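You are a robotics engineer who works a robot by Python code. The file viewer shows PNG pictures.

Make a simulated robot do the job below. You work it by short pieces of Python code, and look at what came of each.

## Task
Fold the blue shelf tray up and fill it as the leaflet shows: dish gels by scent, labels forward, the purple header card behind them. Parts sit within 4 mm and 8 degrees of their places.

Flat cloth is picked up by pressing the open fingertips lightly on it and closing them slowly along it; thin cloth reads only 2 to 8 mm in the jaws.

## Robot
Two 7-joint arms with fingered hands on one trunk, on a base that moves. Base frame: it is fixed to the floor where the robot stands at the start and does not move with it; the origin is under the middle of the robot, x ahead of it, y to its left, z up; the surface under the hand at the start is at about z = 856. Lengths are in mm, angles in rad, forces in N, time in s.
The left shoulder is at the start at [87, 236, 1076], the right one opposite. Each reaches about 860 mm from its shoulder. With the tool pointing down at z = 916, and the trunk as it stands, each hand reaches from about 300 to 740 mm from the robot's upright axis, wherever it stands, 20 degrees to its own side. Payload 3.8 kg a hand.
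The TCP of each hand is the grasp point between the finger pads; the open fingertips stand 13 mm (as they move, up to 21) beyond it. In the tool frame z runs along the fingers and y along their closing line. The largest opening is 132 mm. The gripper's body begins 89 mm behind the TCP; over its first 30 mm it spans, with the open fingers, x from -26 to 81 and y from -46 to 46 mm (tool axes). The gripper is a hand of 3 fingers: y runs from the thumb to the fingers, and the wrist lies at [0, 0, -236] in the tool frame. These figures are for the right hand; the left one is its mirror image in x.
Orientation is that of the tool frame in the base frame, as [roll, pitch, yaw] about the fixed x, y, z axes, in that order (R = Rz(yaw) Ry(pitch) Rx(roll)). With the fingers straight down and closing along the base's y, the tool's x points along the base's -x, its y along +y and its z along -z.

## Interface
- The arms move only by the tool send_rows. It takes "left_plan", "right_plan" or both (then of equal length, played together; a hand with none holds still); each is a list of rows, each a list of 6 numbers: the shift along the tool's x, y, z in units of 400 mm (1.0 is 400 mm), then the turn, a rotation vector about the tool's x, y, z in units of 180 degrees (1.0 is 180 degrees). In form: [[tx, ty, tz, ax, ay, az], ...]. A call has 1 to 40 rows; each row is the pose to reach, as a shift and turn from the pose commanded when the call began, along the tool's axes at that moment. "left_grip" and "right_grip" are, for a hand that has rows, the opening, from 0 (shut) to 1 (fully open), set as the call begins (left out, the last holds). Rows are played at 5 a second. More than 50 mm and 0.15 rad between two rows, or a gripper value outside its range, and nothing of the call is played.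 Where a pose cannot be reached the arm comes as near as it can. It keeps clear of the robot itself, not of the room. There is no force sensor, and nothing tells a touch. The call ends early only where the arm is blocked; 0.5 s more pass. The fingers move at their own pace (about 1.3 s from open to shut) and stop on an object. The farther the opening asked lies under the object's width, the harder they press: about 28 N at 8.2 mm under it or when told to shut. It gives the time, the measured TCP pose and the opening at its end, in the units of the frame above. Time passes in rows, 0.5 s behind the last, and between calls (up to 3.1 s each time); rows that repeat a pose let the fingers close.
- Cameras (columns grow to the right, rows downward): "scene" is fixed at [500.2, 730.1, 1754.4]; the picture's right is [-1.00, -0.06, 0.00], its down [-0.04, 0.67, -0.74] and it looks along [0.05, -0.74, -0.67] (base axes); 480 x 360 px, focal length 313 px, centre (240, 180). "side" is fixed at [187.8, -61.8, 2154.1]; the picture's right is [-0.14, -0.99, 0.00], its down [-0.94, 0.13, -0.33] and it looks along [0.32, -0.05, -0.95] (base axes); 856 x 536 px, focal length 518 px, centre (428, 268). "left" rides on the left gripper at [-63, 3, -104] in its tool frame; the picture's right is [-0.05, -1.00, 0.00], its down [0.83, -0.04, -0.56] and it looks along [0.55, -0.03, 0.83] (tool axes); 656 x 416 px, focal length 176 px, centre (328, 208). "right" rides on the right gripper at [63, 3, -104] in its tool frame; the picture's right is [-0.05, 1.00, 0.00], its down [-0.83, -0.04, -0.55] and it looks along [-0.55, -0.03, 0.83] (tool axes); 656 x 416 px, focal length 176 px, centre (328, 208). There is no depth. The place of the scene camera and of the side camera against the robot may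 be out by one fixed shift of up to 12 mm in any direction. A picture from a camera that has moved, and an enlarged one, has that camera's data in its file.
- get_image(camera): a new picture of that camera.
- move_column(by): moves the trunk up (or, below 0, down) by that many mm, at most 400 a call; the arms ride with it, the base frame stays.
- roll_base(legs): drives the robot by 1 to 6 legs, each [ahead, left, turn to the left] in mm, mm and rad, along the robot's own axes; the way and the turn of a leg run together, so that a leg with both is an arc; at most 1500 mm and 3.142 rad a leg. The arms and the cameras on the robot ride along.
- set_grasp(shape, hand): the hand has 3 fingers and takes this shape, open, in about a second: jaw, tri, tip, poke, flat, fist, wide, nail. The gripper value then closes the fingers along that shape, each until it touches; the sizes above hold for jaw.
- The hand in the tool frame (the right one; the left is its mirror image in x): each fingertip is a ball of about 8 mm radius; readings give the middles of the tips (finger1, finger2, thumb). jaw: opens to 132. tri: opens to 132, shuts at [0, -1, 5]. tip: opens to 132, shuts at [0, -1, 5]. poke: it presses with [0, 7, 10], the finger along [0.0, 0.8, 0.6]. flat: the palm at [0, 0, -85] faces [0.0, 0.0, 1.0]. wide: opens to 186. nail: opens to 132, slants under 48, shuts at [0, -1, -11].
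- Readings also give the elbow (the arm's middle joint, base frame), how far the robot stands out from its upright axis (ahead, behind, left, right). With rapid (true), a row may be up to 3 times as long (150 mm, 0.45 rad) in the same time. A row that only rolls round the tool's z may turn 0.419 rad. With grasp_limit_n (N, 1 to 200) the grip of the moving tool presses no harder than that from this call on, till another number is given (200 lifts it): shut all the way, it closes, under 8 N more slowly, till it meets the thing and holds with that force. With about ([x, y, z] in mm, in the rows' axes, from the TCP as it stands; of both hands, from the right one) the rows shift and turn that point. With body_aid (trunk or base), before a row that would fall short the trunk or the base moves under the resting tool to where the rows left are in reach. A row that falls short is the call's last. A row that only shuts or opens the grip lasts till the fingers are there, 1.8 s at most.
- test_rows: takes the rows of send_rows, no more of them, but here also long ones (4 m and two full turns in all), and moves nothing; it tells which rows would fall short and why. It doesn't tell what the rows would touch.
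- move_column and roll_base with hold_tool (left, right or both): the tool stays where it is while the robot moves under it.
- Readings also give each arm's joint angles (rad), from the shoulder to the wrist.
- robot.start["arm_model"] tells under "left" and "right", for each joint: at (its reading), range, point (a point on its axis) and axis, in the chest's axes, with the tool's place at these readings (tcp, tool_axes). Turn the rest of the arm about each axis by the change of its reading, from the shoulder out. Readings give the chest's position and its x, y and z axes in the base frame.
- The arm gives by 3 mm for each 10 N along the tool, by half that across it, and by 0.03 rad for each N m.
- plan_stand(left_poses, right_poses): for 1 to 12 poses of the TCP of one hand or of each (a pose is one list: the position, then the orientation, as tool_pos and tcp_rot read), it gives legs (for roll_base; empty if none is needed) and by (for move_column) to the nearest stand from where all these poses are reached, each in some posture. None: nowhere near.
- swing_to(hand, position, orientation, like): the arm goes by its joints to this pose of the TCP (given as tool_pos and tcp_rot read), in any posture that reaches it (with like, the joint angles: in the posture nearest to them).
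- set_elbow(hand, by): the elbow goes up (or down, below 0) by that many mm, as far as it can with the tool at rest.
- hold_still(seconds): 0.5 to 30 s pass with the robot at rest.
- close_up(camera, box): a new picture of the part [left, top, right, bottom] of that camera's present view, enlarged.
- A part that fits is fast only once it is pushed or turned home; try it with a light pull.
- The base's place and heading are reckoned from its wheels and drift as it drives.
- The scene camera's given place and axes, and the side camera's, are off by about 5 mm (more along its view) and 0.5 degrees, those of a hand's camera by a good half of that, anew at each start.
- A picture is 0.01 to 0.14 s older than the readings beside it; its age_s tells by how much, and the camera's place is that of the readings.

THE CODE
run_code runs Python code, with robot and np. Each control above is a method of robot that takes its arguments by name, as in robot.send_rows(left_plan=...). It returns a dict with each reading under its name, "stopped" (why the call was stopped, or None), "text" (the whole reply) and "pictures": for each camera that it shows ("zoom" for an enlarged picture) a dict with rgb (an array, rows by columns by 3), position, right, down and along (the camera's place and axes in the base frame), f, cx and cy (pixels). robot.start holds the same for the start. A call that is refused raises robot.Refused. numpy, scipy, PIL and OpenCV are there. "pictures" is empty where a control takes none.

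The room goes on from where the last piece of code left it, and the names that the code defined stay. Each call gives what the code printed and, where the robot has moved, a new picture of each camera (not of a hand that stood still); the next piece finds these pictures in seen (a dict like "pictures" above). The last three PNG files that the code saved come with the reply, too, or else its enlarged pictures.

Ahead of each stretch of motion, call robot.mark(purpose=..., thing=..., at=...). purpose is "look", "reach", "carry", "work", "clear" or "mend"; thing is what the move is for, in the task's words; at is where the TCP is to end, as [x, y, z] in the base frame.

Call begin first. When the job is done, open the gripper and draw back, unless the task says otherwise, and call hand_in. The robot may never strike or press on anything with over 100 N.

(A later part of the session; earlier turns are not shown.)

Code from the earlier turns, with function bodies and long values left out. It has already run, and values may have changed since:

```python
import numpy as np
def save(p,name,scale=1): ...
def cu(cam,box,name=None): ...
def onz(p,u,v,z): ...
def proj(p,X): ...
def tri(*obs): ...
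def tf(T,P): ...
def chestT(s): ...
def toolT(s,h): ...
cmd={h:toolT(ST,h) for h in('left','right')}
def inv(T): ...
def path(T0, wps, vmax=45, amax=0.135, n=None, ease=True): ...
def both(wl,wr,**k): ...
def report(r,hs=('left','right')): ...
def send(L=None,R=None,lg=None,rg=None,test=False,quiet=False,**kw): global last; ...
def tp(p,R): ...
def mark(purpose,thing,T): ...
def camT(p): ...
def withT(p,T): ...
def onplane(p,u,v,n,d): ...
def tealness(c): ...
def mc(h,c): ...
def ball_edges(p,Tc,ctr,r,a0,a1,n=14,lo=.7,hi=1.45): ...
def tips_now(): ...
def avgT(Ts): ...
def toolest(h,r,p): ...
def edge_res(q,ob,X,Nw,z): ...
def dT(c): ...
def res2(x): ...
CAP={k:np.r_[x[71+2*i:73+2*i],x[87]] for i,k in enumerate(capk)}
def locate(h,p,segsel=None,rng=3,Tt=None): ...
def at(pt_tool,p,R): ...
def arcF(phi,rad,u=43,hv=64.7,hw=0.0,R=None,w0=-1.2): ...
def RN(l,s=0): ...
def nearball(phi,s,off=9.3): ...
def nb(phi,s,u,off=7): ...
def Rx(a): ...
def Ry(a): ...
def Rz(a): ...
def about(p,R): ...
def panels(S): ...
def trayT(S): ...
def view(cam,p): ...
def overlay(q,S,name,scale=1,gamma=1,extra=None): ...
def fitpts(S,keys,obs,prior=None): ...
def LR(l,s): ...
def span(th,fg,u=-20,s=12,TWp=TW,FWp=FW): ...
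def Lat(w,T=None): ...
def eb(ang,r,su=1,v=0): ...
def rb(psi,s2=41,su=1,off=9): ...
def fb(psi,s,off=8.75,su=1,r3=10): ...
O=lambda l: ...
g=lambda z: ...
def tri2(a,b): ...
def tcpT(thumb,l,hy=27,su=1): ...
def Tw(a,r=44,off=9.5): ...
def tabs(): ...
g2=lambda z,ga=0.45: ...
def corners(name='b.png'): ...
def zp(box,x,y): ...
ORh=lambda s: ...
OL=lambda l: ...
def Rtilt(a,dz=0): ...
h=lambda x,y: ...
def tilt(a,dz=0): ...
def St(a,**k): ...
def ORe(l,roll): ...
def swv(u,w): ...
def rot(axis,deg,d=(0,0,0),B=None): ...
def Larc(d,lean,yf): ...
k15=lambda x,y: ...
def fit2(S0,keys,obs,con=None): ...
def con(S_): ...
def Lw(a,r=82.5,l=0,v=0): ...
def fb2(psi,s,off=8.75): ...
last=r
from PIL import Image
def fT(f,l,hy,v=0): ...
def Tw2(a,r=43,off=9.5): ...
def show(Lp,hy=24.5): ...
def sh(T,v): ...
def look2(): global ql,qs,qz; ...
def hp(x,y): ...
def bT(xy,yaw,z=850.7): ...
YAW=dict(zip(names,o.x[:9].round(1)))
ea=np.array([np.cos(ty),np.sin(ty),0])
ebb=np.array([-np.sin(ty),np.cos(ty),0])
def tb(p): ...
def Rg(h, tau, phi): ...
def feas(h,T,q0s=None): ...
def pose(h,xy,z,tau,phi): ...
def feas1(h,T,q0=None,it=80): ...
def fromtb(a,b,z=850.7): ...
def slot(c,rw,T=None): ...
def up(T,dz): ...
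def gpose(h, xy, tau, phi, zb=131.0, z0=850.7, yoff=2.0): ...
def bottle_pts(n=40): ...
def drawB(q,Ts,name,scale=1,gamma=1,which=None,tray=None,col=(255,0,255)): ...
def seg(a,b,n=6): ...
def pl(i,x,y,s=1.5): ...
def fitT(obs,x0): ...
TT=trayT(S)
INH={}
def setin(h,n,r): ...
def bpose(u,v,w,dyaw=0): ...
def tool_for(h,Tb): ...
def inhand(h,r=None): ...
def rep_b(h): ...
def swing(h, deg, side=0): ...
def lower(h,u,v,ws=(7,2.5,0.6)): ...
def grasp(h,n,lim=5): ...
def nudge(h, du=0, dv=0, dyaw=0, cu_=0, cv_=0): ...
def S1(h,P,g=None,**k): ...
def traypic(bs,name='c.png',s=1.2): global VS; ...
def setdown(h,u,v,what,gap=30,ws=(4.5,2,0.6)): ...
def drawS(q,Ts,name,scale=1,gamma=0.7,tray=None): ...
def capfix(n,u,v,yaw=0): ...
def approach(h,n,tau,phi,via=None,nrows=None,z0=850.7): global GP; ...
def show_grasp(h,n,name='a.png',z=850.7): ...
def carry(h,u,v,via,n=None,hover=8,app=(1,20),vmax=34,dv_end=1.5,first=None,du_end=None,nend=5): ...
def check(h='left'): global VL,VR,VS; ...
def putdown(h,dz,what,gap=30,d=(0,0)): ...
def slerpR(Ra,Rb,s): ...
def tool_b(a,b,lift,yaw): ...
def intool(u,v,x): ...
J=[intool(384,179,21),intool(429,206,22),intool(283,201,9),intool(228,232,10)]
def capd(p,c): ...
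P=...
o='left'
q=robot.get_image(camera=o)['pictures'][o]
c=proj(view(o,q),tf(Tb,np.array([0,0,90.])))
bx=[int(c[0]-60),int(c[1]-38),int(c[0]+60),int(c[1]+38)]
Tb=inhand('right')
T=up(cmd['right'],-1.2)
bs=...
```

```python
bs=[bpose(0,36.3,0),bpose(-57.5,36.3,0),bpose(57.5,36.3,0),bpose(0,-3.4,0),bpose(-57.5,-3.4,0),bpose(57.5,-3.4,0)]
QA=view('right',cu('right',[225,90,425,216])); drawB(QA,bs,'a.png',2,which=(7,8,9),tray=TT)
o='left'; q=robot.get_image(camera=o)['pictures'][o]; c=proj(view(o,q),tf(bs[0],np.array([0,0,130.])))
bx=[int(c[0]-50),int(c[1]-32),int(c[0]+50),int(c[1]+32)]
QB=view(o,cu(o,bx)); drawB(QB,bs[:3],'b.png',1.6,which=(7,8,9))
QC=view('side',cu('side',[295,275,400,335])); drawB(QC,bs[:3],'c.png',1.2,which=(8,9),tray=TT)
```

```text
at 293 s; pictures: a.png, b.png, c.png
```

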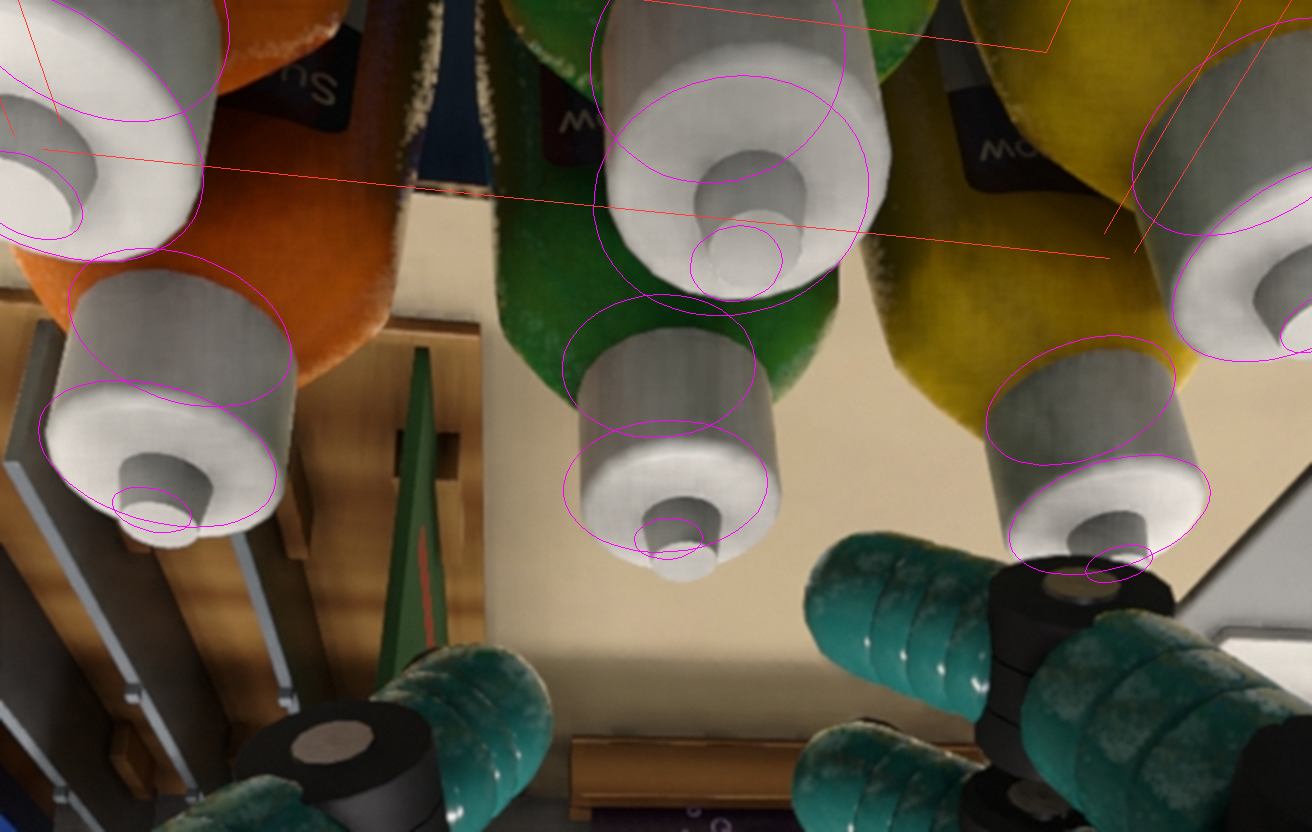

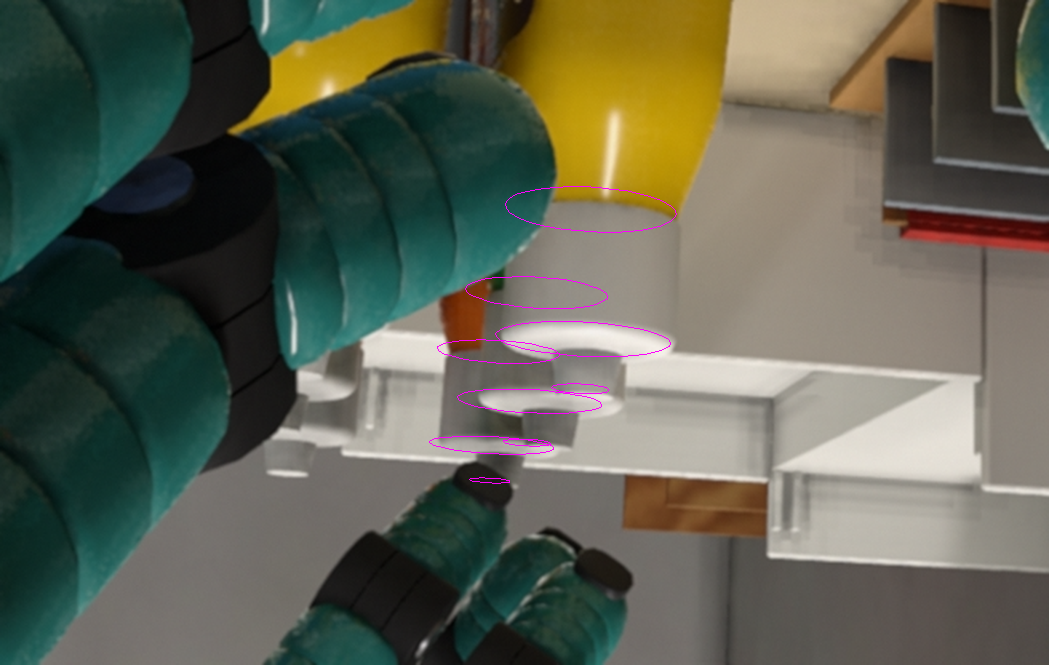

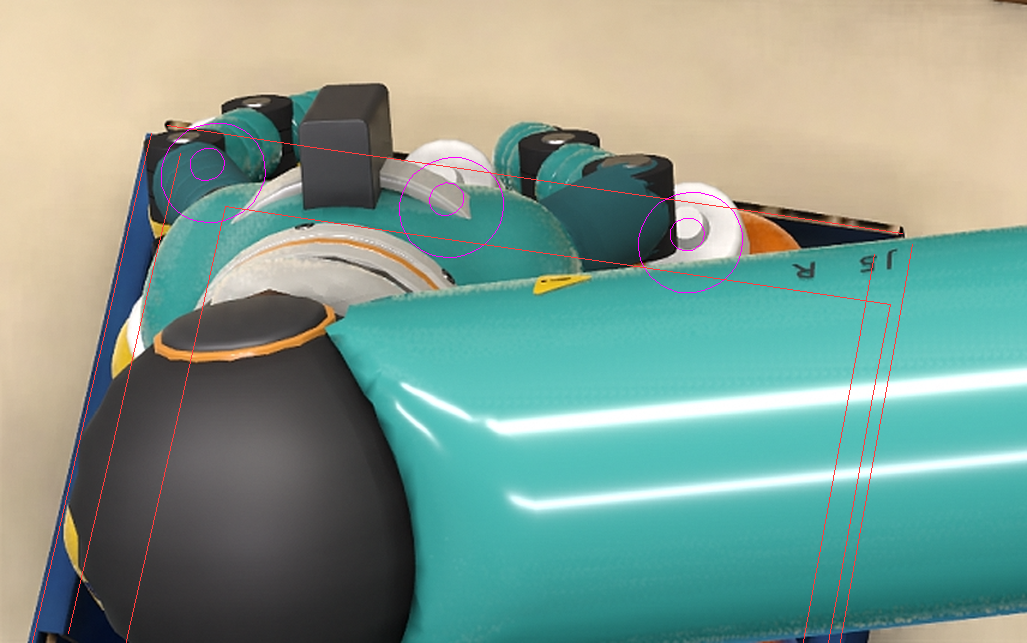

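```python
zt=tf(TT,np.array([0,0,150.8]))[2]
def tr(X): return tf(inv(TT),X).round(1)
X,e=tri((QA,684/2,561/2),(QB,549/1.6,447/1.6)); print('Gb tri',tr(X),e)
zt2=X[2]
for n,(x,y) in {'Gb':(684,561),'Ob':(160,525),'Gm':(753,249)}.items(): print(n,tr(onz(QA,x/2,y/2,zt)),tr(onz(QA,x/2,y/2,zt2)))
zc=tf(TT,np.array([0,0,142.1]))[2]
for n,(x,y) in {'Gb':(680,505),'Ob':(166,461),'Gm':(748,170),'Yb':(1110,517)}.items(): print(n,'cap',tr(onz(QA,x/2,y/2,zc)))
print('side Ob',tr(onz(QC,692/1.2,228/1.2,zt)))
QD=view('right',cu('right',[130,0,560,272]))
for n,(x,y) in {'Of':(167,35),'Gf':(708,113),'Yf':(1110,198),'Om':(300,363),'Gm':(638,389),'Ym':(907,421),'Ob':(365,519),'Gb':(605,533)}.items(): print(n,tr(onz(QD,x/2,y/2,zt)))
```

```text
Gb tri [ -2.4  39.7 151.3] [0.13719460467271893, 0.13719460467263014]
Gb [ -2.5  40.2 150.8] [ -2.4  39.4 151.3]
Ob [ 57.2  38.6 150.8] [ 57.   37.9 151.3]
Gm [ -1.1  -5.4 150.8] [ -0.9  -5.8 151.3]
Gb cap [ -2.5  40.5 142.1]
Ob cap [ 57.6  38.3 142.1]
Gm cap [ -1.1  -6.3 142.1]
Yb cap [-58.9  37.7 142.1]
side Ob [ 58.4  37.9 150.8]
Of [ 57.6 -43.1 150.8]
Gf [ -0.6 -44.8 150.8]
Yf [-58.8 -43.8 150.8]
Om [ 57.6  -4.  150.8]
Gm [ -0.6  -5.4 150.8]
Ym [-57.   -4.  150.8]
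Ob [ 57.2  39.2 150.8]
Gb [ -1.6  39.7 150.8]
at 293 s; pictures: 1356_zoom.png
```

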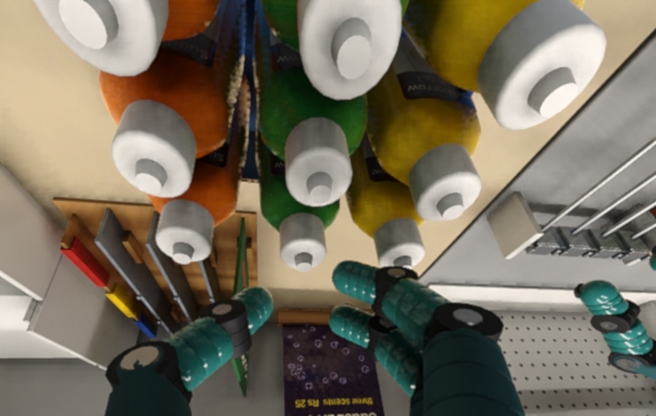

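```python
zf=tf(TT,np.array([0,0,2.6]))[2]
pG=tf(TT,np.array([-1.9,39.9,2.6]))
caps={'Yb':(-58.3,37.4),'Ob':(57.8,38.2),'Gm':(-0.6,-5.6),'Ym':(-57.,-3.8),'Om':(57.6,-3.8)}
for tau,phi in ((8,163),(12,163),(15,163),(12,170)):
    Tf=gpose('right',pG,tau,phi,zb=133.5,z0=zf,yoff=1.3)
    out={}
    for name,x,tip,j1,j2 in [('f1',12,[18,5],J[0][1:],J[1][1:]),('f2',-12,[18,5],J[0][1:],J[1][1:]),('th',0,[-17,4],J[2][1:],J[3][1:])]:
        op=4.5
        s=np.sign(tip[0]); pts=[np.array([x,*(np.array(a)*(1-t)+np.array(b)*t)])+np.array([0,s*op,0]) for a,b in ((tip,j1),(j1,j2)) for t in np.linspace(0,1,6)]
        out[name]={k:float(round(min(capd(tf(Tf,p),c) for p in pts)-10,1)) for k,c in caps.items() if k in('Yb','Ob','Gm')}
    f=feas1('right',Tf)
    print(tau,phi,out,None if f is None else (f[0].round(2),round(f[1],2)))
```

```text
8 163 {'f1': {'Yb': 5.2, 'Ob': 59.3, 'Gm': 18.3}, 'f2': {'Yb': 7.4, 'Ob': 59.7, 'Gm': 39.4}, 'th': {'Yb': 56.9, 'Ob': 7.3, 'Gm': 27.9}} (array([ 2.43,  0.41, -1.55,  1.11,  1.88, -1.55, -0.09]), np.float64(0.46))
12 163 {'f1': {'Yb': 5.0, 'Ob': 59.2, 'Gm': 18.4}, 'f2': {'Yb': 7.3, 'Ob': 59.7, 'Gm': 39.3}, 'th': {'Yb': 56.9, 'Ob': 7.2, 'Gm': 27.9}} (array([ 2.43,  0.42, -1.54,  1.18,  1.81, -1.54, -0.03]), np.float64(0.47))
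15 163 {'f1': {'Yb': 4.9, 'Ob': 59.2, 'Gm': 18.6}, 'f2': {'Yb': 7.3, 'Ob': 59.7, 'Gm': 39.2}, 'th': {'Yb': 56.9, 'Ob': 7.1, 'Gm': 27.9}} (array([ 2.44,  0.43, -1.54,  1.23,  1.76, -1.53,  0.02]), np.float64(0.47))
12 170 {'f1': {'Yb': 8.5, 'Ob': 58.0, 'Gm': 15.5}, 'f2': {'Yb': 5.6, 'Ob': 60.6, 'Gm': 37.4}, 'th': {'Yb': 56.9, 'Ob': 7.1, 'Gm': 30.3}} (array([ 2.42,  0.45, -1.52,  1.21,  1.8 , -1.53, -0.13]), np.float64(0.48))
at 293 s; pictures: none, as the robot has not moved
```

```python
GP=gpose('right',pG,10,167,zb=133.0,z0=zf,yoff=1.3)
P=path(cmd['right'],[up(GP,32)],amax=0.13)+[up(GP,18),up(GP,6),GP]
print([tf(inv(TT),T[:3,3]).round(0).tolist() for T in P])
mark('mend','lime dish gel',GP)
r=send(None,P,rg=30/186)
CAP['G3']=pG.copy(); YAW['G3']=-16.84
drawB(view('right',cu('right',[258,110,402,226])),[bT(pG,-16.84,zf)],'a.png',1.5,which=(7,8,9))
print(tf(inv(toolT(r,'right')),pG+np.array([0,0,133.])).round(1))
```

```text
[[0.0, 35.0, 175.0], [0.0, 36.0, 174.0], [-0.0, 38.0, 173.0], [-0.0, 39.0, 172.0], [-1.0, 39.0, 172.0], [-1.0, 39.0, 158.0], [-1.0, 39.0, 146.0], [-1.0, 39.0, 140.0]]
right tray pos [ -0.7  37.8 141.9] meas-cmd [-0.2 -1.4  1.9] rot err [0.2 0.2 0.2] gap 28.6 tips [[11.7, 23.3, 5.6], [-12.0, 22.9, 4.5], [0.1, -24.3, 4.4]] q [ 2.33  0.42 -1.35  1.17  1.68 -1.65 -0.09]
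t 295.1 stopped None chest [39.9, -0.6, 1079.0]
[-1.1  1.   6.6]
at 295 s; pictures: scene, right, side, a.png
```

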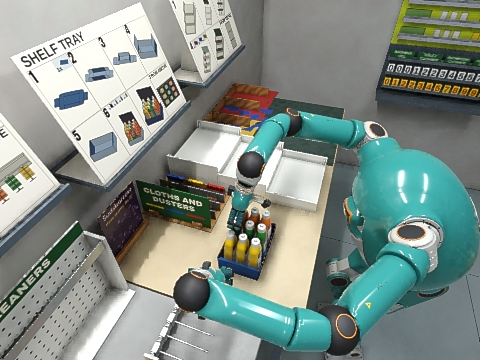

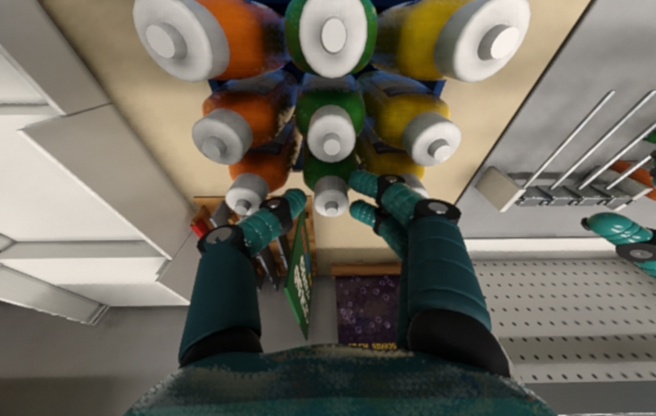

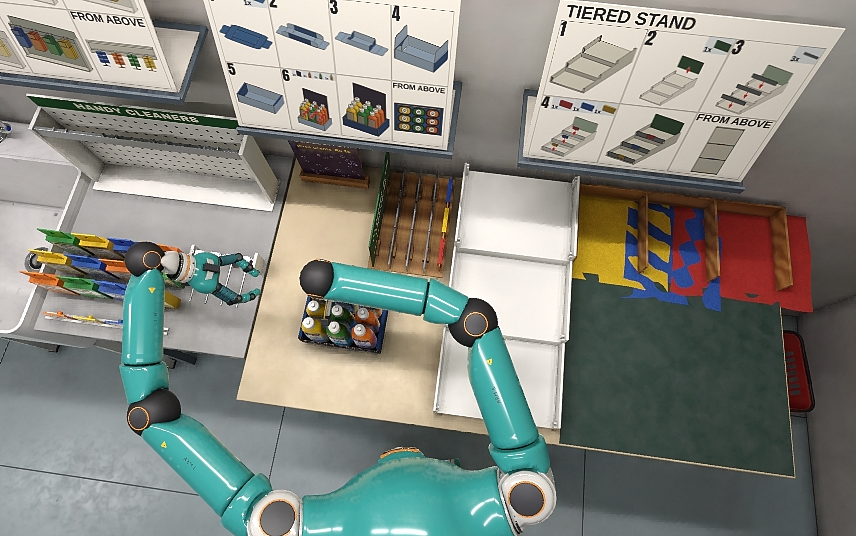

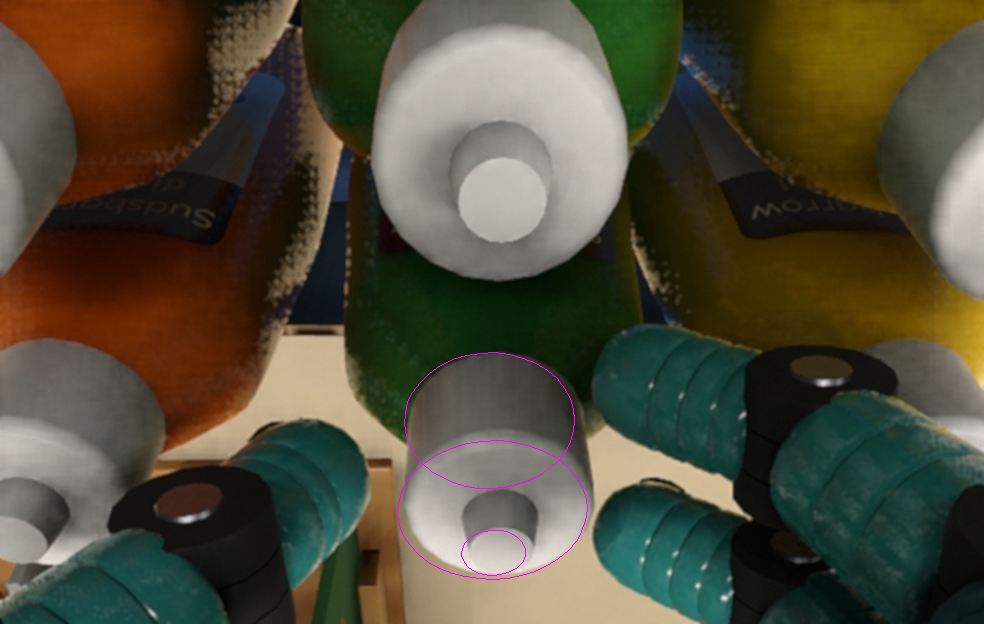

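```python
G2=up(cmd['right'],-1.5); G2[:3,3]+=TT[:3,1]*0.7
r=send(None,[G2,G2,G2,G2],rg=0,grasp_limit_n=5)
INH['right']=inv(toolT(r,'right'))@bT(pG,-16.84,zf)
print(r['right_finger_gap'])
if r['right_finger_gap']<20:
    T=G2.copy(); T[:3,3]+=TT[:3,0]*1.8+TT[:3,1]*(-2.6)
    r=S1('right',[up(G2,3),up(T,4)]); rep_b('right')
Tb=inhand('right')
drawS(view('right',cu('right',[258,110,402,226])),[Tb],'a.png',1.5)
o='left'; QB=view(o,cu(o,bx)); drawB(QB,[Tb],'b.png',1.6,which=(7,8,9))
```

```text
right tray pos [ -0.7  38.9 140.3] meas-cmd [-0.1 -1.   1.8] rot err [0.2 0.2 0.2] gap 15.3 tips [[12.5, 17.4, 5.7], [-12.4, 17.0, 5.2], [0.2, -17.7, 5.0]] q [ 2.33  0.42 -1.35  1.17  1.68 -1.64 -0.1 ]
t 296.2 stopped None chest [39.9, -0.6, 1079.0]
15.3
right tray pos [  2.2  36.7 142.6] meas-cmd [ 1.  -0.6  0.1] rot err [0.2 0.2 0.2] gap 16.5 tips [[12.5, 17.4, 5.7], [-12.4, 17.0, 5.2], [0.3, -16.7, 4.2]] q [ 2.33  0.43 -1.35  1.18  1.68 -1.65 -0.08]
t 297.0 stopped None chest [39.9, -0.5, 1079.0]
bottle in tray [ 1.  37.6  4.9] rot [-0.  0.  0.]
at 297 s; pictures: scene, right, side, a.png, b.png
```

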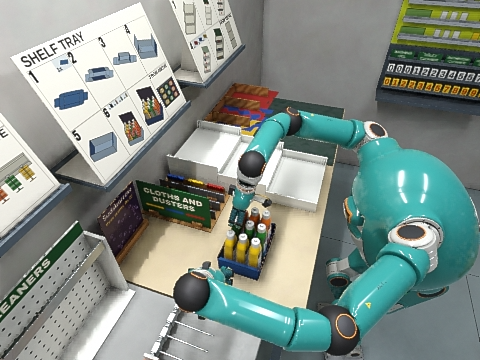

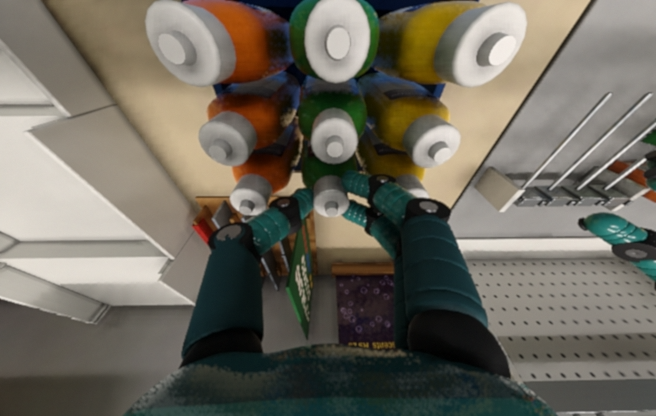

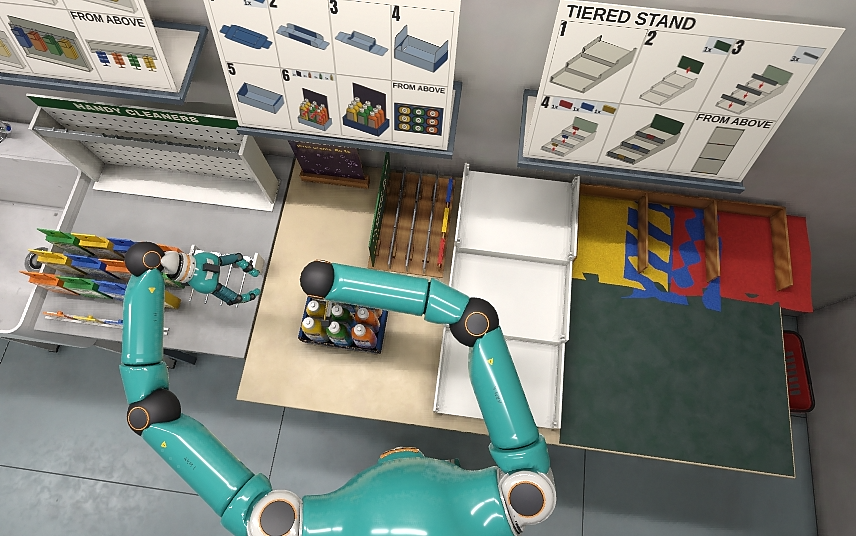

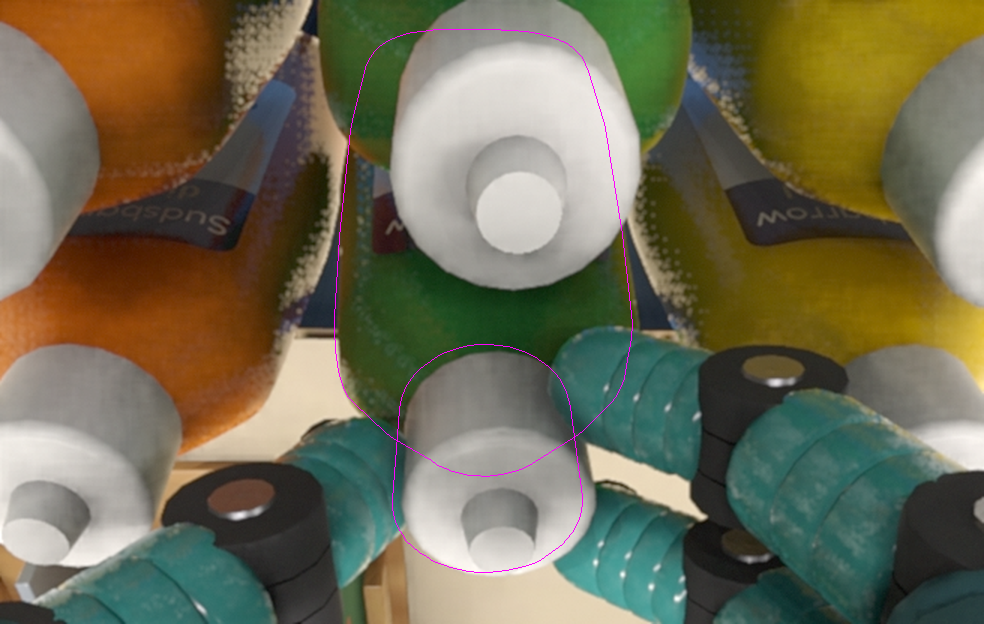

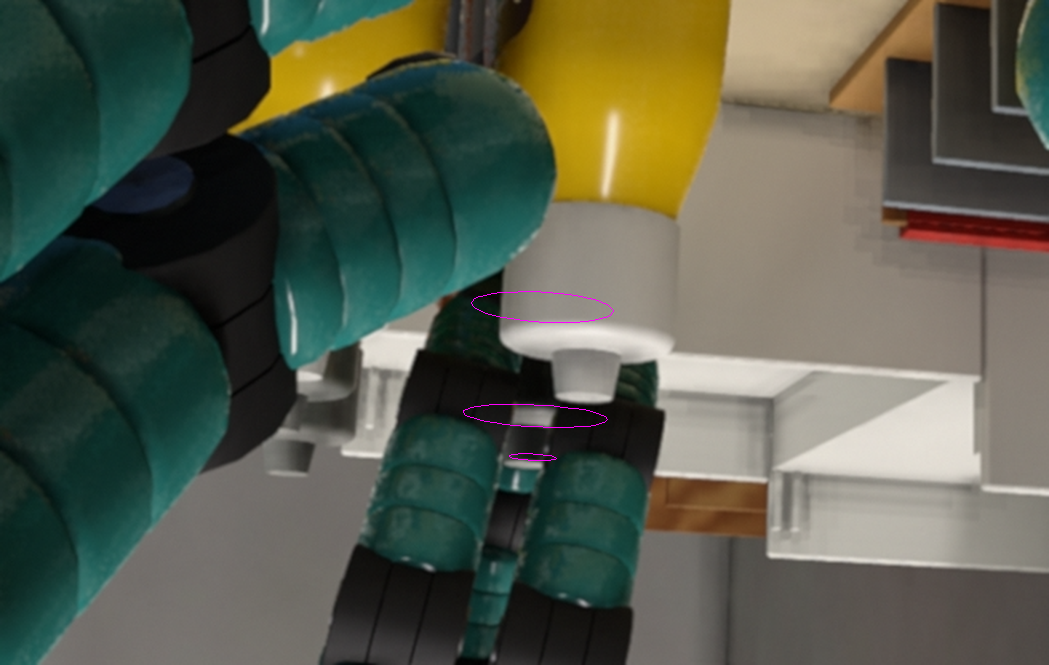

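```python
T=up(cmd['right'],-3.6); T[:3,3]+=TT[:3,1]*(-0.3)
r=S1('right',[up(T,1.2),T]); rep_b('right')
mark('clear','lime dish gel',up(T,38))
r=S1('right',[T,up(T,3),up(T,18),up(T,38)],29/186)
bs=[bpose(0,36.3,0),bpose(-57.5,36.3,0),bpose(57.5,36.3,0),bpose(0,-3.4,0),bpose(-57.5,-3.4,0),bpose(57.5,-3.4,0)]
QA=view('right',cu('right',[225,90,425,216])); drawB(QA,bs,'a.png',2,which=(7,8,9),tray=TT)
QB=view(o,cu(o,bx)); drawB(QB,bs[:3],'b.png',1.6,which=(7,8,9))
```

```text
right tray pos [  2.6  37.2 140.5] meas-cmd [1.3 0.2 1.6] rot err [0.2 0.2 0.2] gap 16.5 tips [[12.5, 17.4, 5.7], [-12.4, 17.0, 5.2], [0.3, -16.7, 4.2]] q [ 2.33  0.43 -1.35  1.19  1.68 -1.65 -0.08]
t 297.8 stopped None chest [39.9, -0.6, 1079.0]
bottle in tray [ 1.3 38.2  2.8] rot [-0.  0.  0.]
right tray pos [  2.1  35.5 177. ] meas-cmd [ 0.8 -1.5  0.1] rot err [0.1 0.1 0.2] gap 27.9 tips [[11.3, 22.5, 6.1], [-11.5, 22.6, 5.8], [-0.3, -23.2, 4.1]] q [ 2.41  0.43 -1.35  1.12  1.74 -1.7  -0.13]
t 299.7 stopped None chest [41.4, 0.1, 1075.6]
at 300 s; pictures: scene, right, side, a.png, b.png
```

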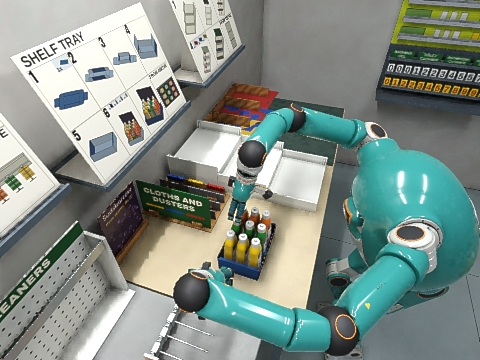

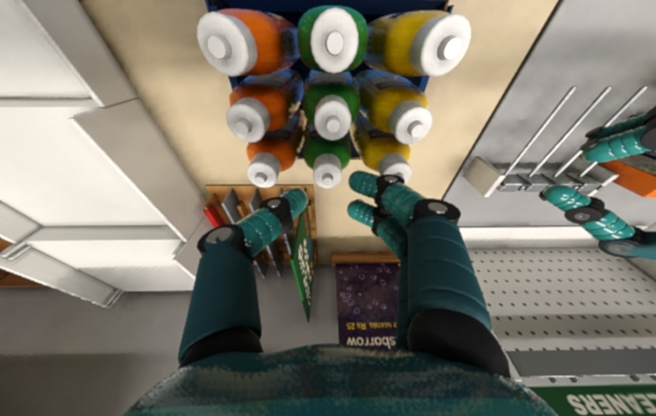

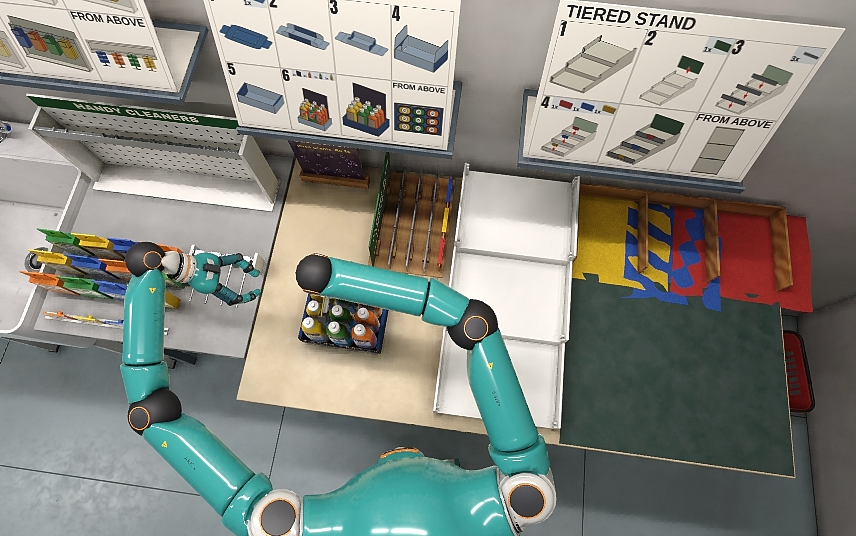

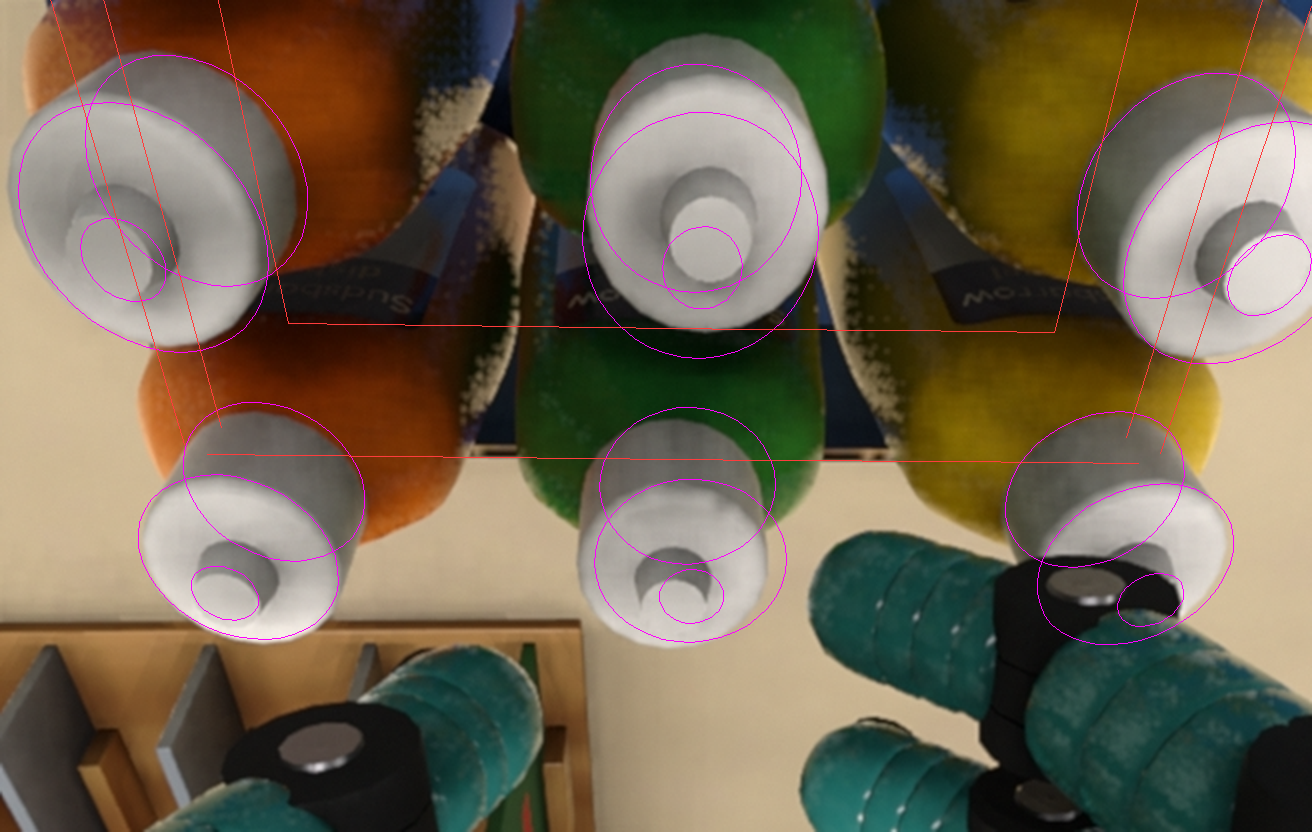

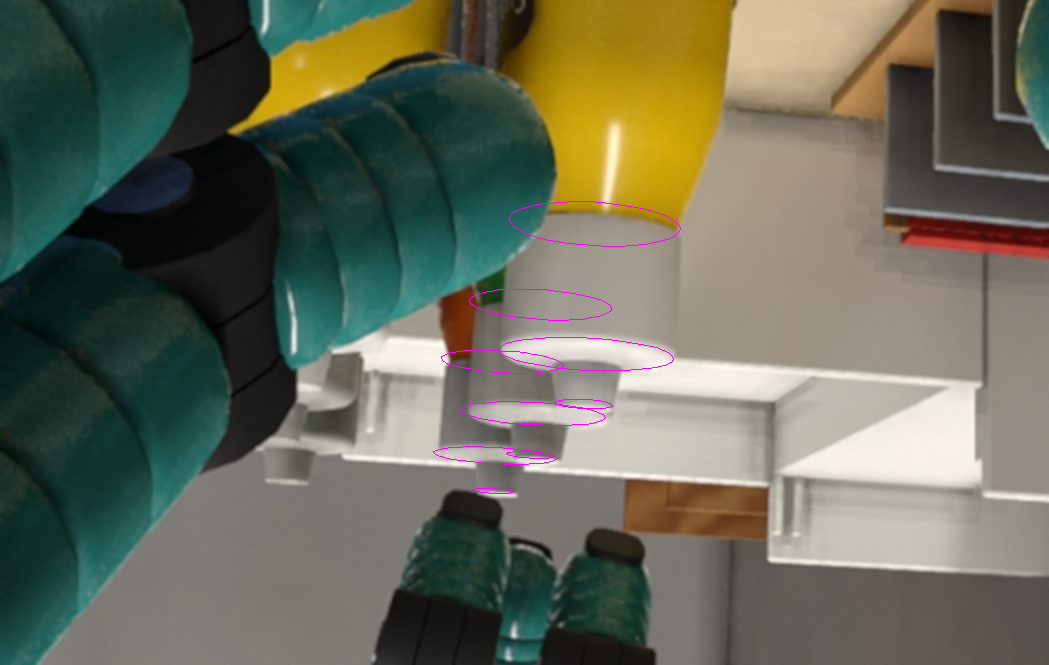

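```python
Tc=chestT(last); print(last['text'])
qs1=cu('scene',[250,180,480,360]); 
im=np.asarray(qs1['rgb']).astype(float); Image.fromarray((255*(im/255)**0.7).astype(np.uint8)).resize((960,720),Image.LANCZOS).save('a.png')
qs2=cu('side',[120,330,560,536]); save(qs2,'b.png',1.3)
ql=cu('left',[0,0,330,330]); im=np.asarray(ql['rgb']).astype(float); Image.fromarray((255*(im/255)**0.7).astype(np.uint8)).resize((int(im.shape[1]*1.6),int(im.shape[0]*1.6)),Image.LANCZOS).save('c.png')
print(np.asarray(ql['rgb']).shape,np.asarray(qs1['rgb']).shape,np.asarray(qs2['rgb']).shape)
```

```text
time_s: 299.7
left_tool_pos: [592.6, 287.5, 1003.2]
left_tcp_rot: [3.138, -0.7, -1.657]
left_finger_gap: 28.5
left_shape: wide
left_fingertips: [[-12.3, 22.9, 5.4], [12.0, 23.3, 5.2], [0.1, -23.9, 5.1]]
left_joint angles: [1.712, 1.239, -0.778, 1.035, -1.028, 1.766, 0.272]
left_elbow: [324.2, 456.4, 1093.8]
right_tool_pos: [542.3, 87.5, 1027.7]
right_tcp_rot: [3.14, 0.177, 2.918]
right_finger_gap: 27.9
right_shape: wide
right_fingertips: [[11.3, 22.5, 6.1], [-11.5, 22.6, 5.8], [-0.3, -23.2, 4.1]]
right_joint angles: [2.407, 0.428, -1.351, 1.119, 1.738, -1.695, -0.126]
right_elbow: [383.6, -170.9, 1206.9]
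right joints allow a turn about the tool's z of: [3.142, -2.793]
trunk travel left (down, up): [-379.0, 102.0]
robot x, y, heading: [-1.0, 2.0, -0.0]
stands out: [660.0, 280.0, 529.0, 301.0]
chest position: [41.4, 0.1, 1075.6]
chest axes: [[0.8938, -0.0001, -0.4484], [0.0, 1.0, -0.0001], [0.4484, 0.0001, 0.8938]]
(416, 656, 3) (360, 480, 3) (536, 856, 3)
at 300 s; pictures: a.png, b.png, c.png
```

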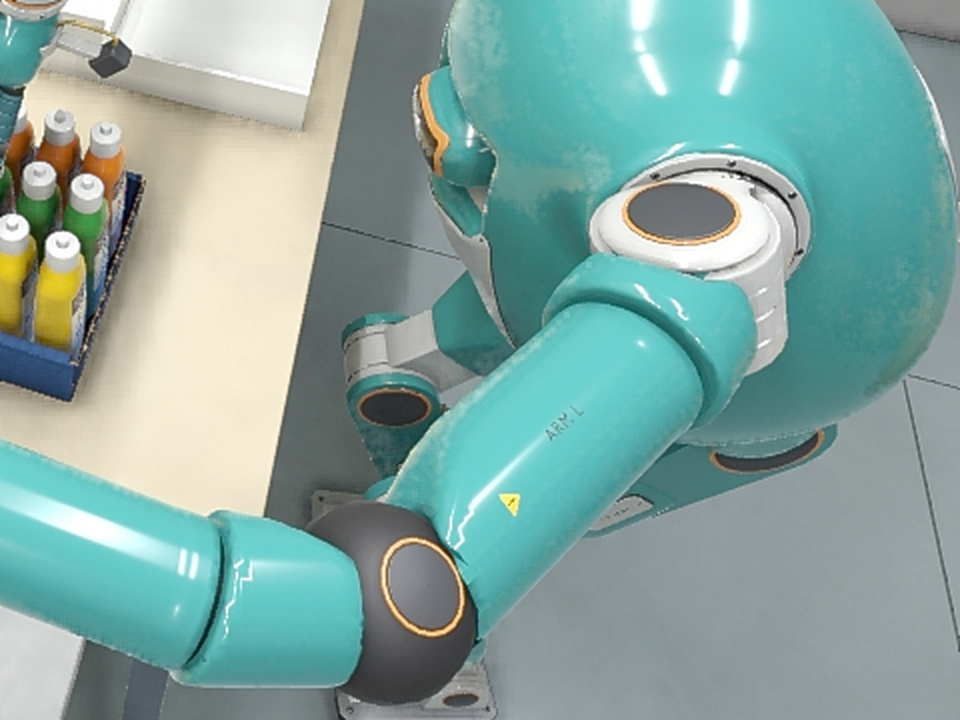

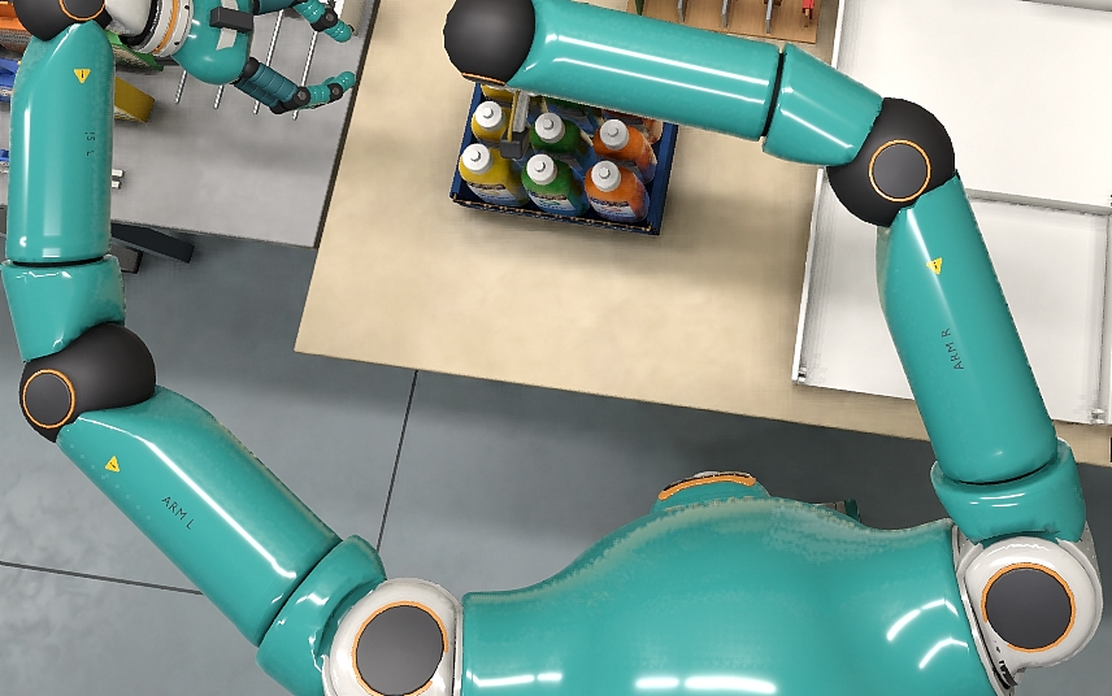

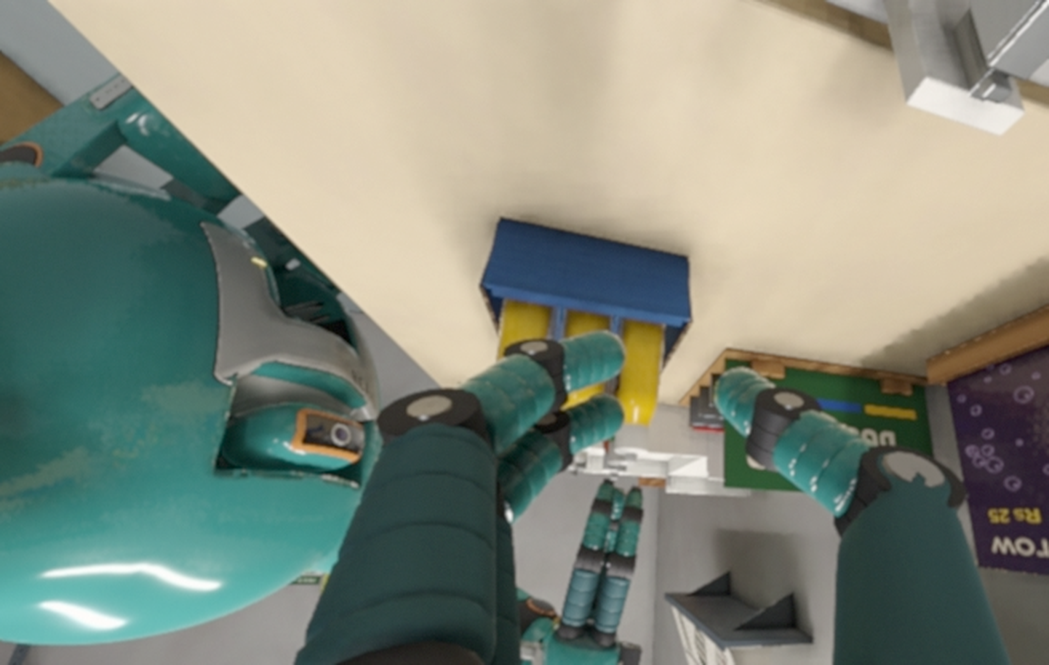

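```python
V=view('scene',qs1)
for n,(x,y),z in [('R foot front',(312,492),25),('L foot',(337,700),25)]: print(n,onz(V,x/2,y/2,z).round(0))
QL=view('left',cu('left',[450,100,656,320])); 
im=np.asarray(QL['rgb']).astype(float); Image.fromarray((255*(im/255)**0.6).astype(np.uint8)).resize((int(im.shape[1]*2),int(im.shape[0]*2)),Image.LANCZOS).save('a.png')
QS=view('side',cu('side',[280,130,400,205])); im=np.asarray(QS['rgb']).astype(float); Image.fromarray((255*(im/255)**0.6).astype(np.uint8)).save('b.png')
QN=view('scene',cu('scene',[70,165,190,265])); im=np.asarray(QN['rgb']).astype(float); Image.fromarray((255*(im/255)**0.6).astype(np.uint8)).resize((960,720),Image.LANCZOS).save('c.png')
```

```text
R foot front [ 106. -144.   25.]
L foot [110. 131.  25.]
at 300 s; pictures: a.png, b.png, c.png
```

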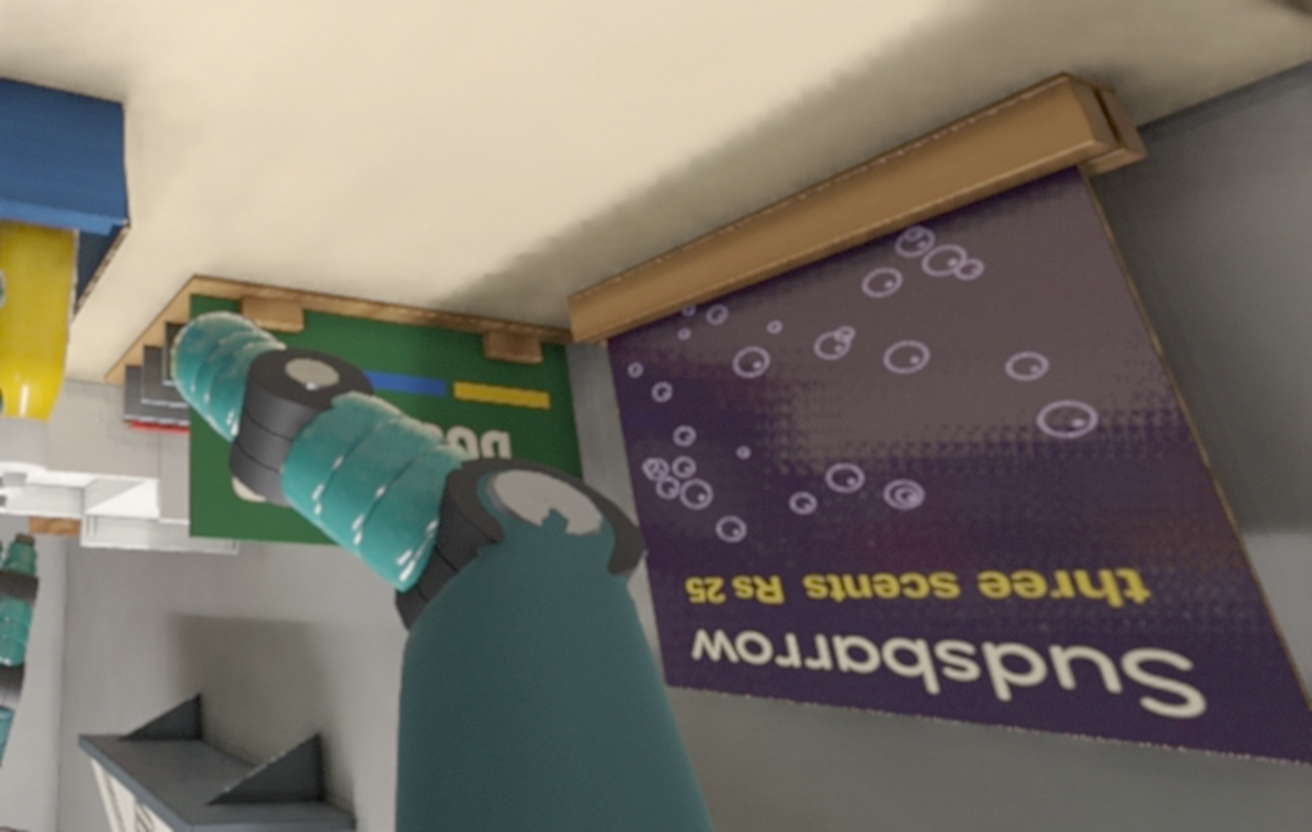

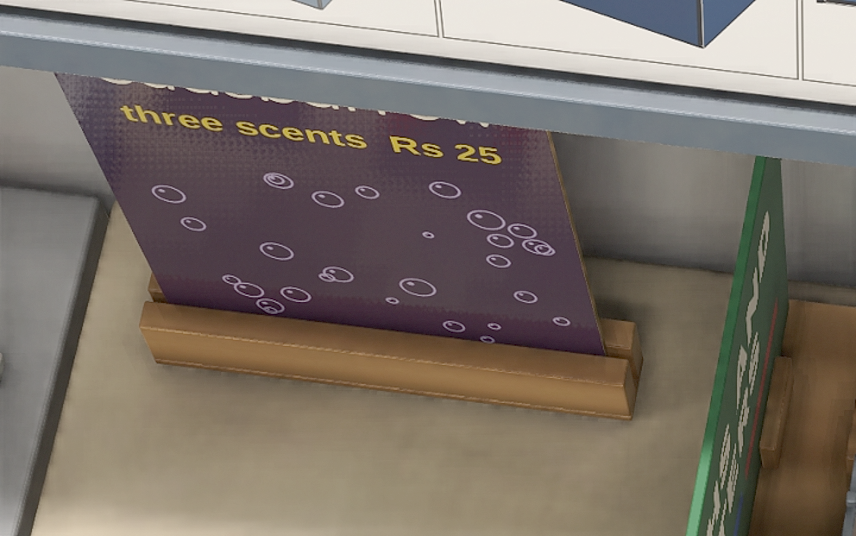

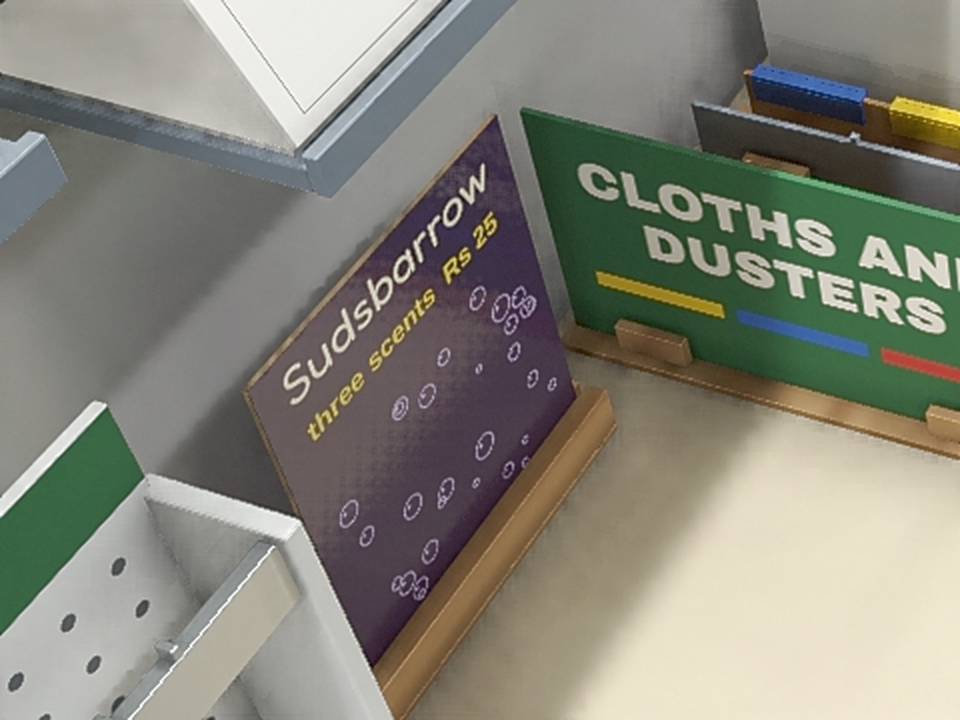

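```python
QR=view('right',cu('right',[290,240,430,370])); im=np.asarray(QR['rgb']).astype(float); Image.fromarray((255*(im/255)**0.6).astype(np.uint8)).resize((int(im.shape[1]*1.5),int(im.shape[0]*1.5)),Image.LANCZOS).save('a.png')
def T3(n,*o):
    X,e=tri(*o); print(n,tb(X),np.round(e,1)); return X
L=lambda x,y:(QL,x/2,y/2); N=lambda x,y:(QN,x/2,y/2); Sd=lambda x,y:(QS,x,y)
T3('top right',L(668,686),N(497,117))
T3('bot right',L(609,340),N(578,393),Sd(603,356))
T3('bot left',L(1079,166),Sd(166,303))
T3('ring',L(905,494),Sd(278,181),N(399,408))
T3('bub',L(1067,419),Sd(168,194),N(349,513))
T3('bub2',L(731,529),Sd(444,189),N(477,297))
T3('bub3',L(751,361),Sd(418,287),N(485,445))
T3('bub4',L(882,282),Sd(295,295),N(430,551))
T3('5',L(697,590),Sd(492,156),N(493,222))
T3('holder front top R',L(574,342),Sd(625,388),N(607,398))
print('top left on plane',tb(onplane(QN,246/2,389/2,ea,853.5)))
print('green back top',tb(onplane(QN,522/2,110/2,ebb,201)))
print('table back edge',tb(onz(QL,1200/2,103/2,848.1)),tb(onz(QS,680,265,848.1)))
```

```text
top right [ 848.2  259.3 1073.6] [0. 0.]
bot right [853.6 259.4 882. ] [1.2 1.3 0.6]
bot left [852.7 430.9 880.9] [0.1 0.1]
ring [850.9 364.1 989.2] [0.4 0.6 0.9]
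bub [851.1 408.8 969.3] [0.5 0.6 0.8]
bub2 [850.6 302.1 997.7] [0.7 0.6 0.8]
bub3 [853.1 325.2 918.2] [0.6 0.5 0.6]
bub4 [853.3 376.  900. ] [0.6 0.6 0.8]
5 [ 849.5  280.8 1026.2] [0.7 0.3 0.9]
holder front top R [841.9 250.3 878.5] [1.9 1.1 2.6]
top left on plane [ 853.5  426.5 1070.2]
green back top [ 888.8  201.  1015.8]
table back edge [915.3 441.3 848.1] [914.7 243.4 848.1]
at 300 s; pictures: a.png
```

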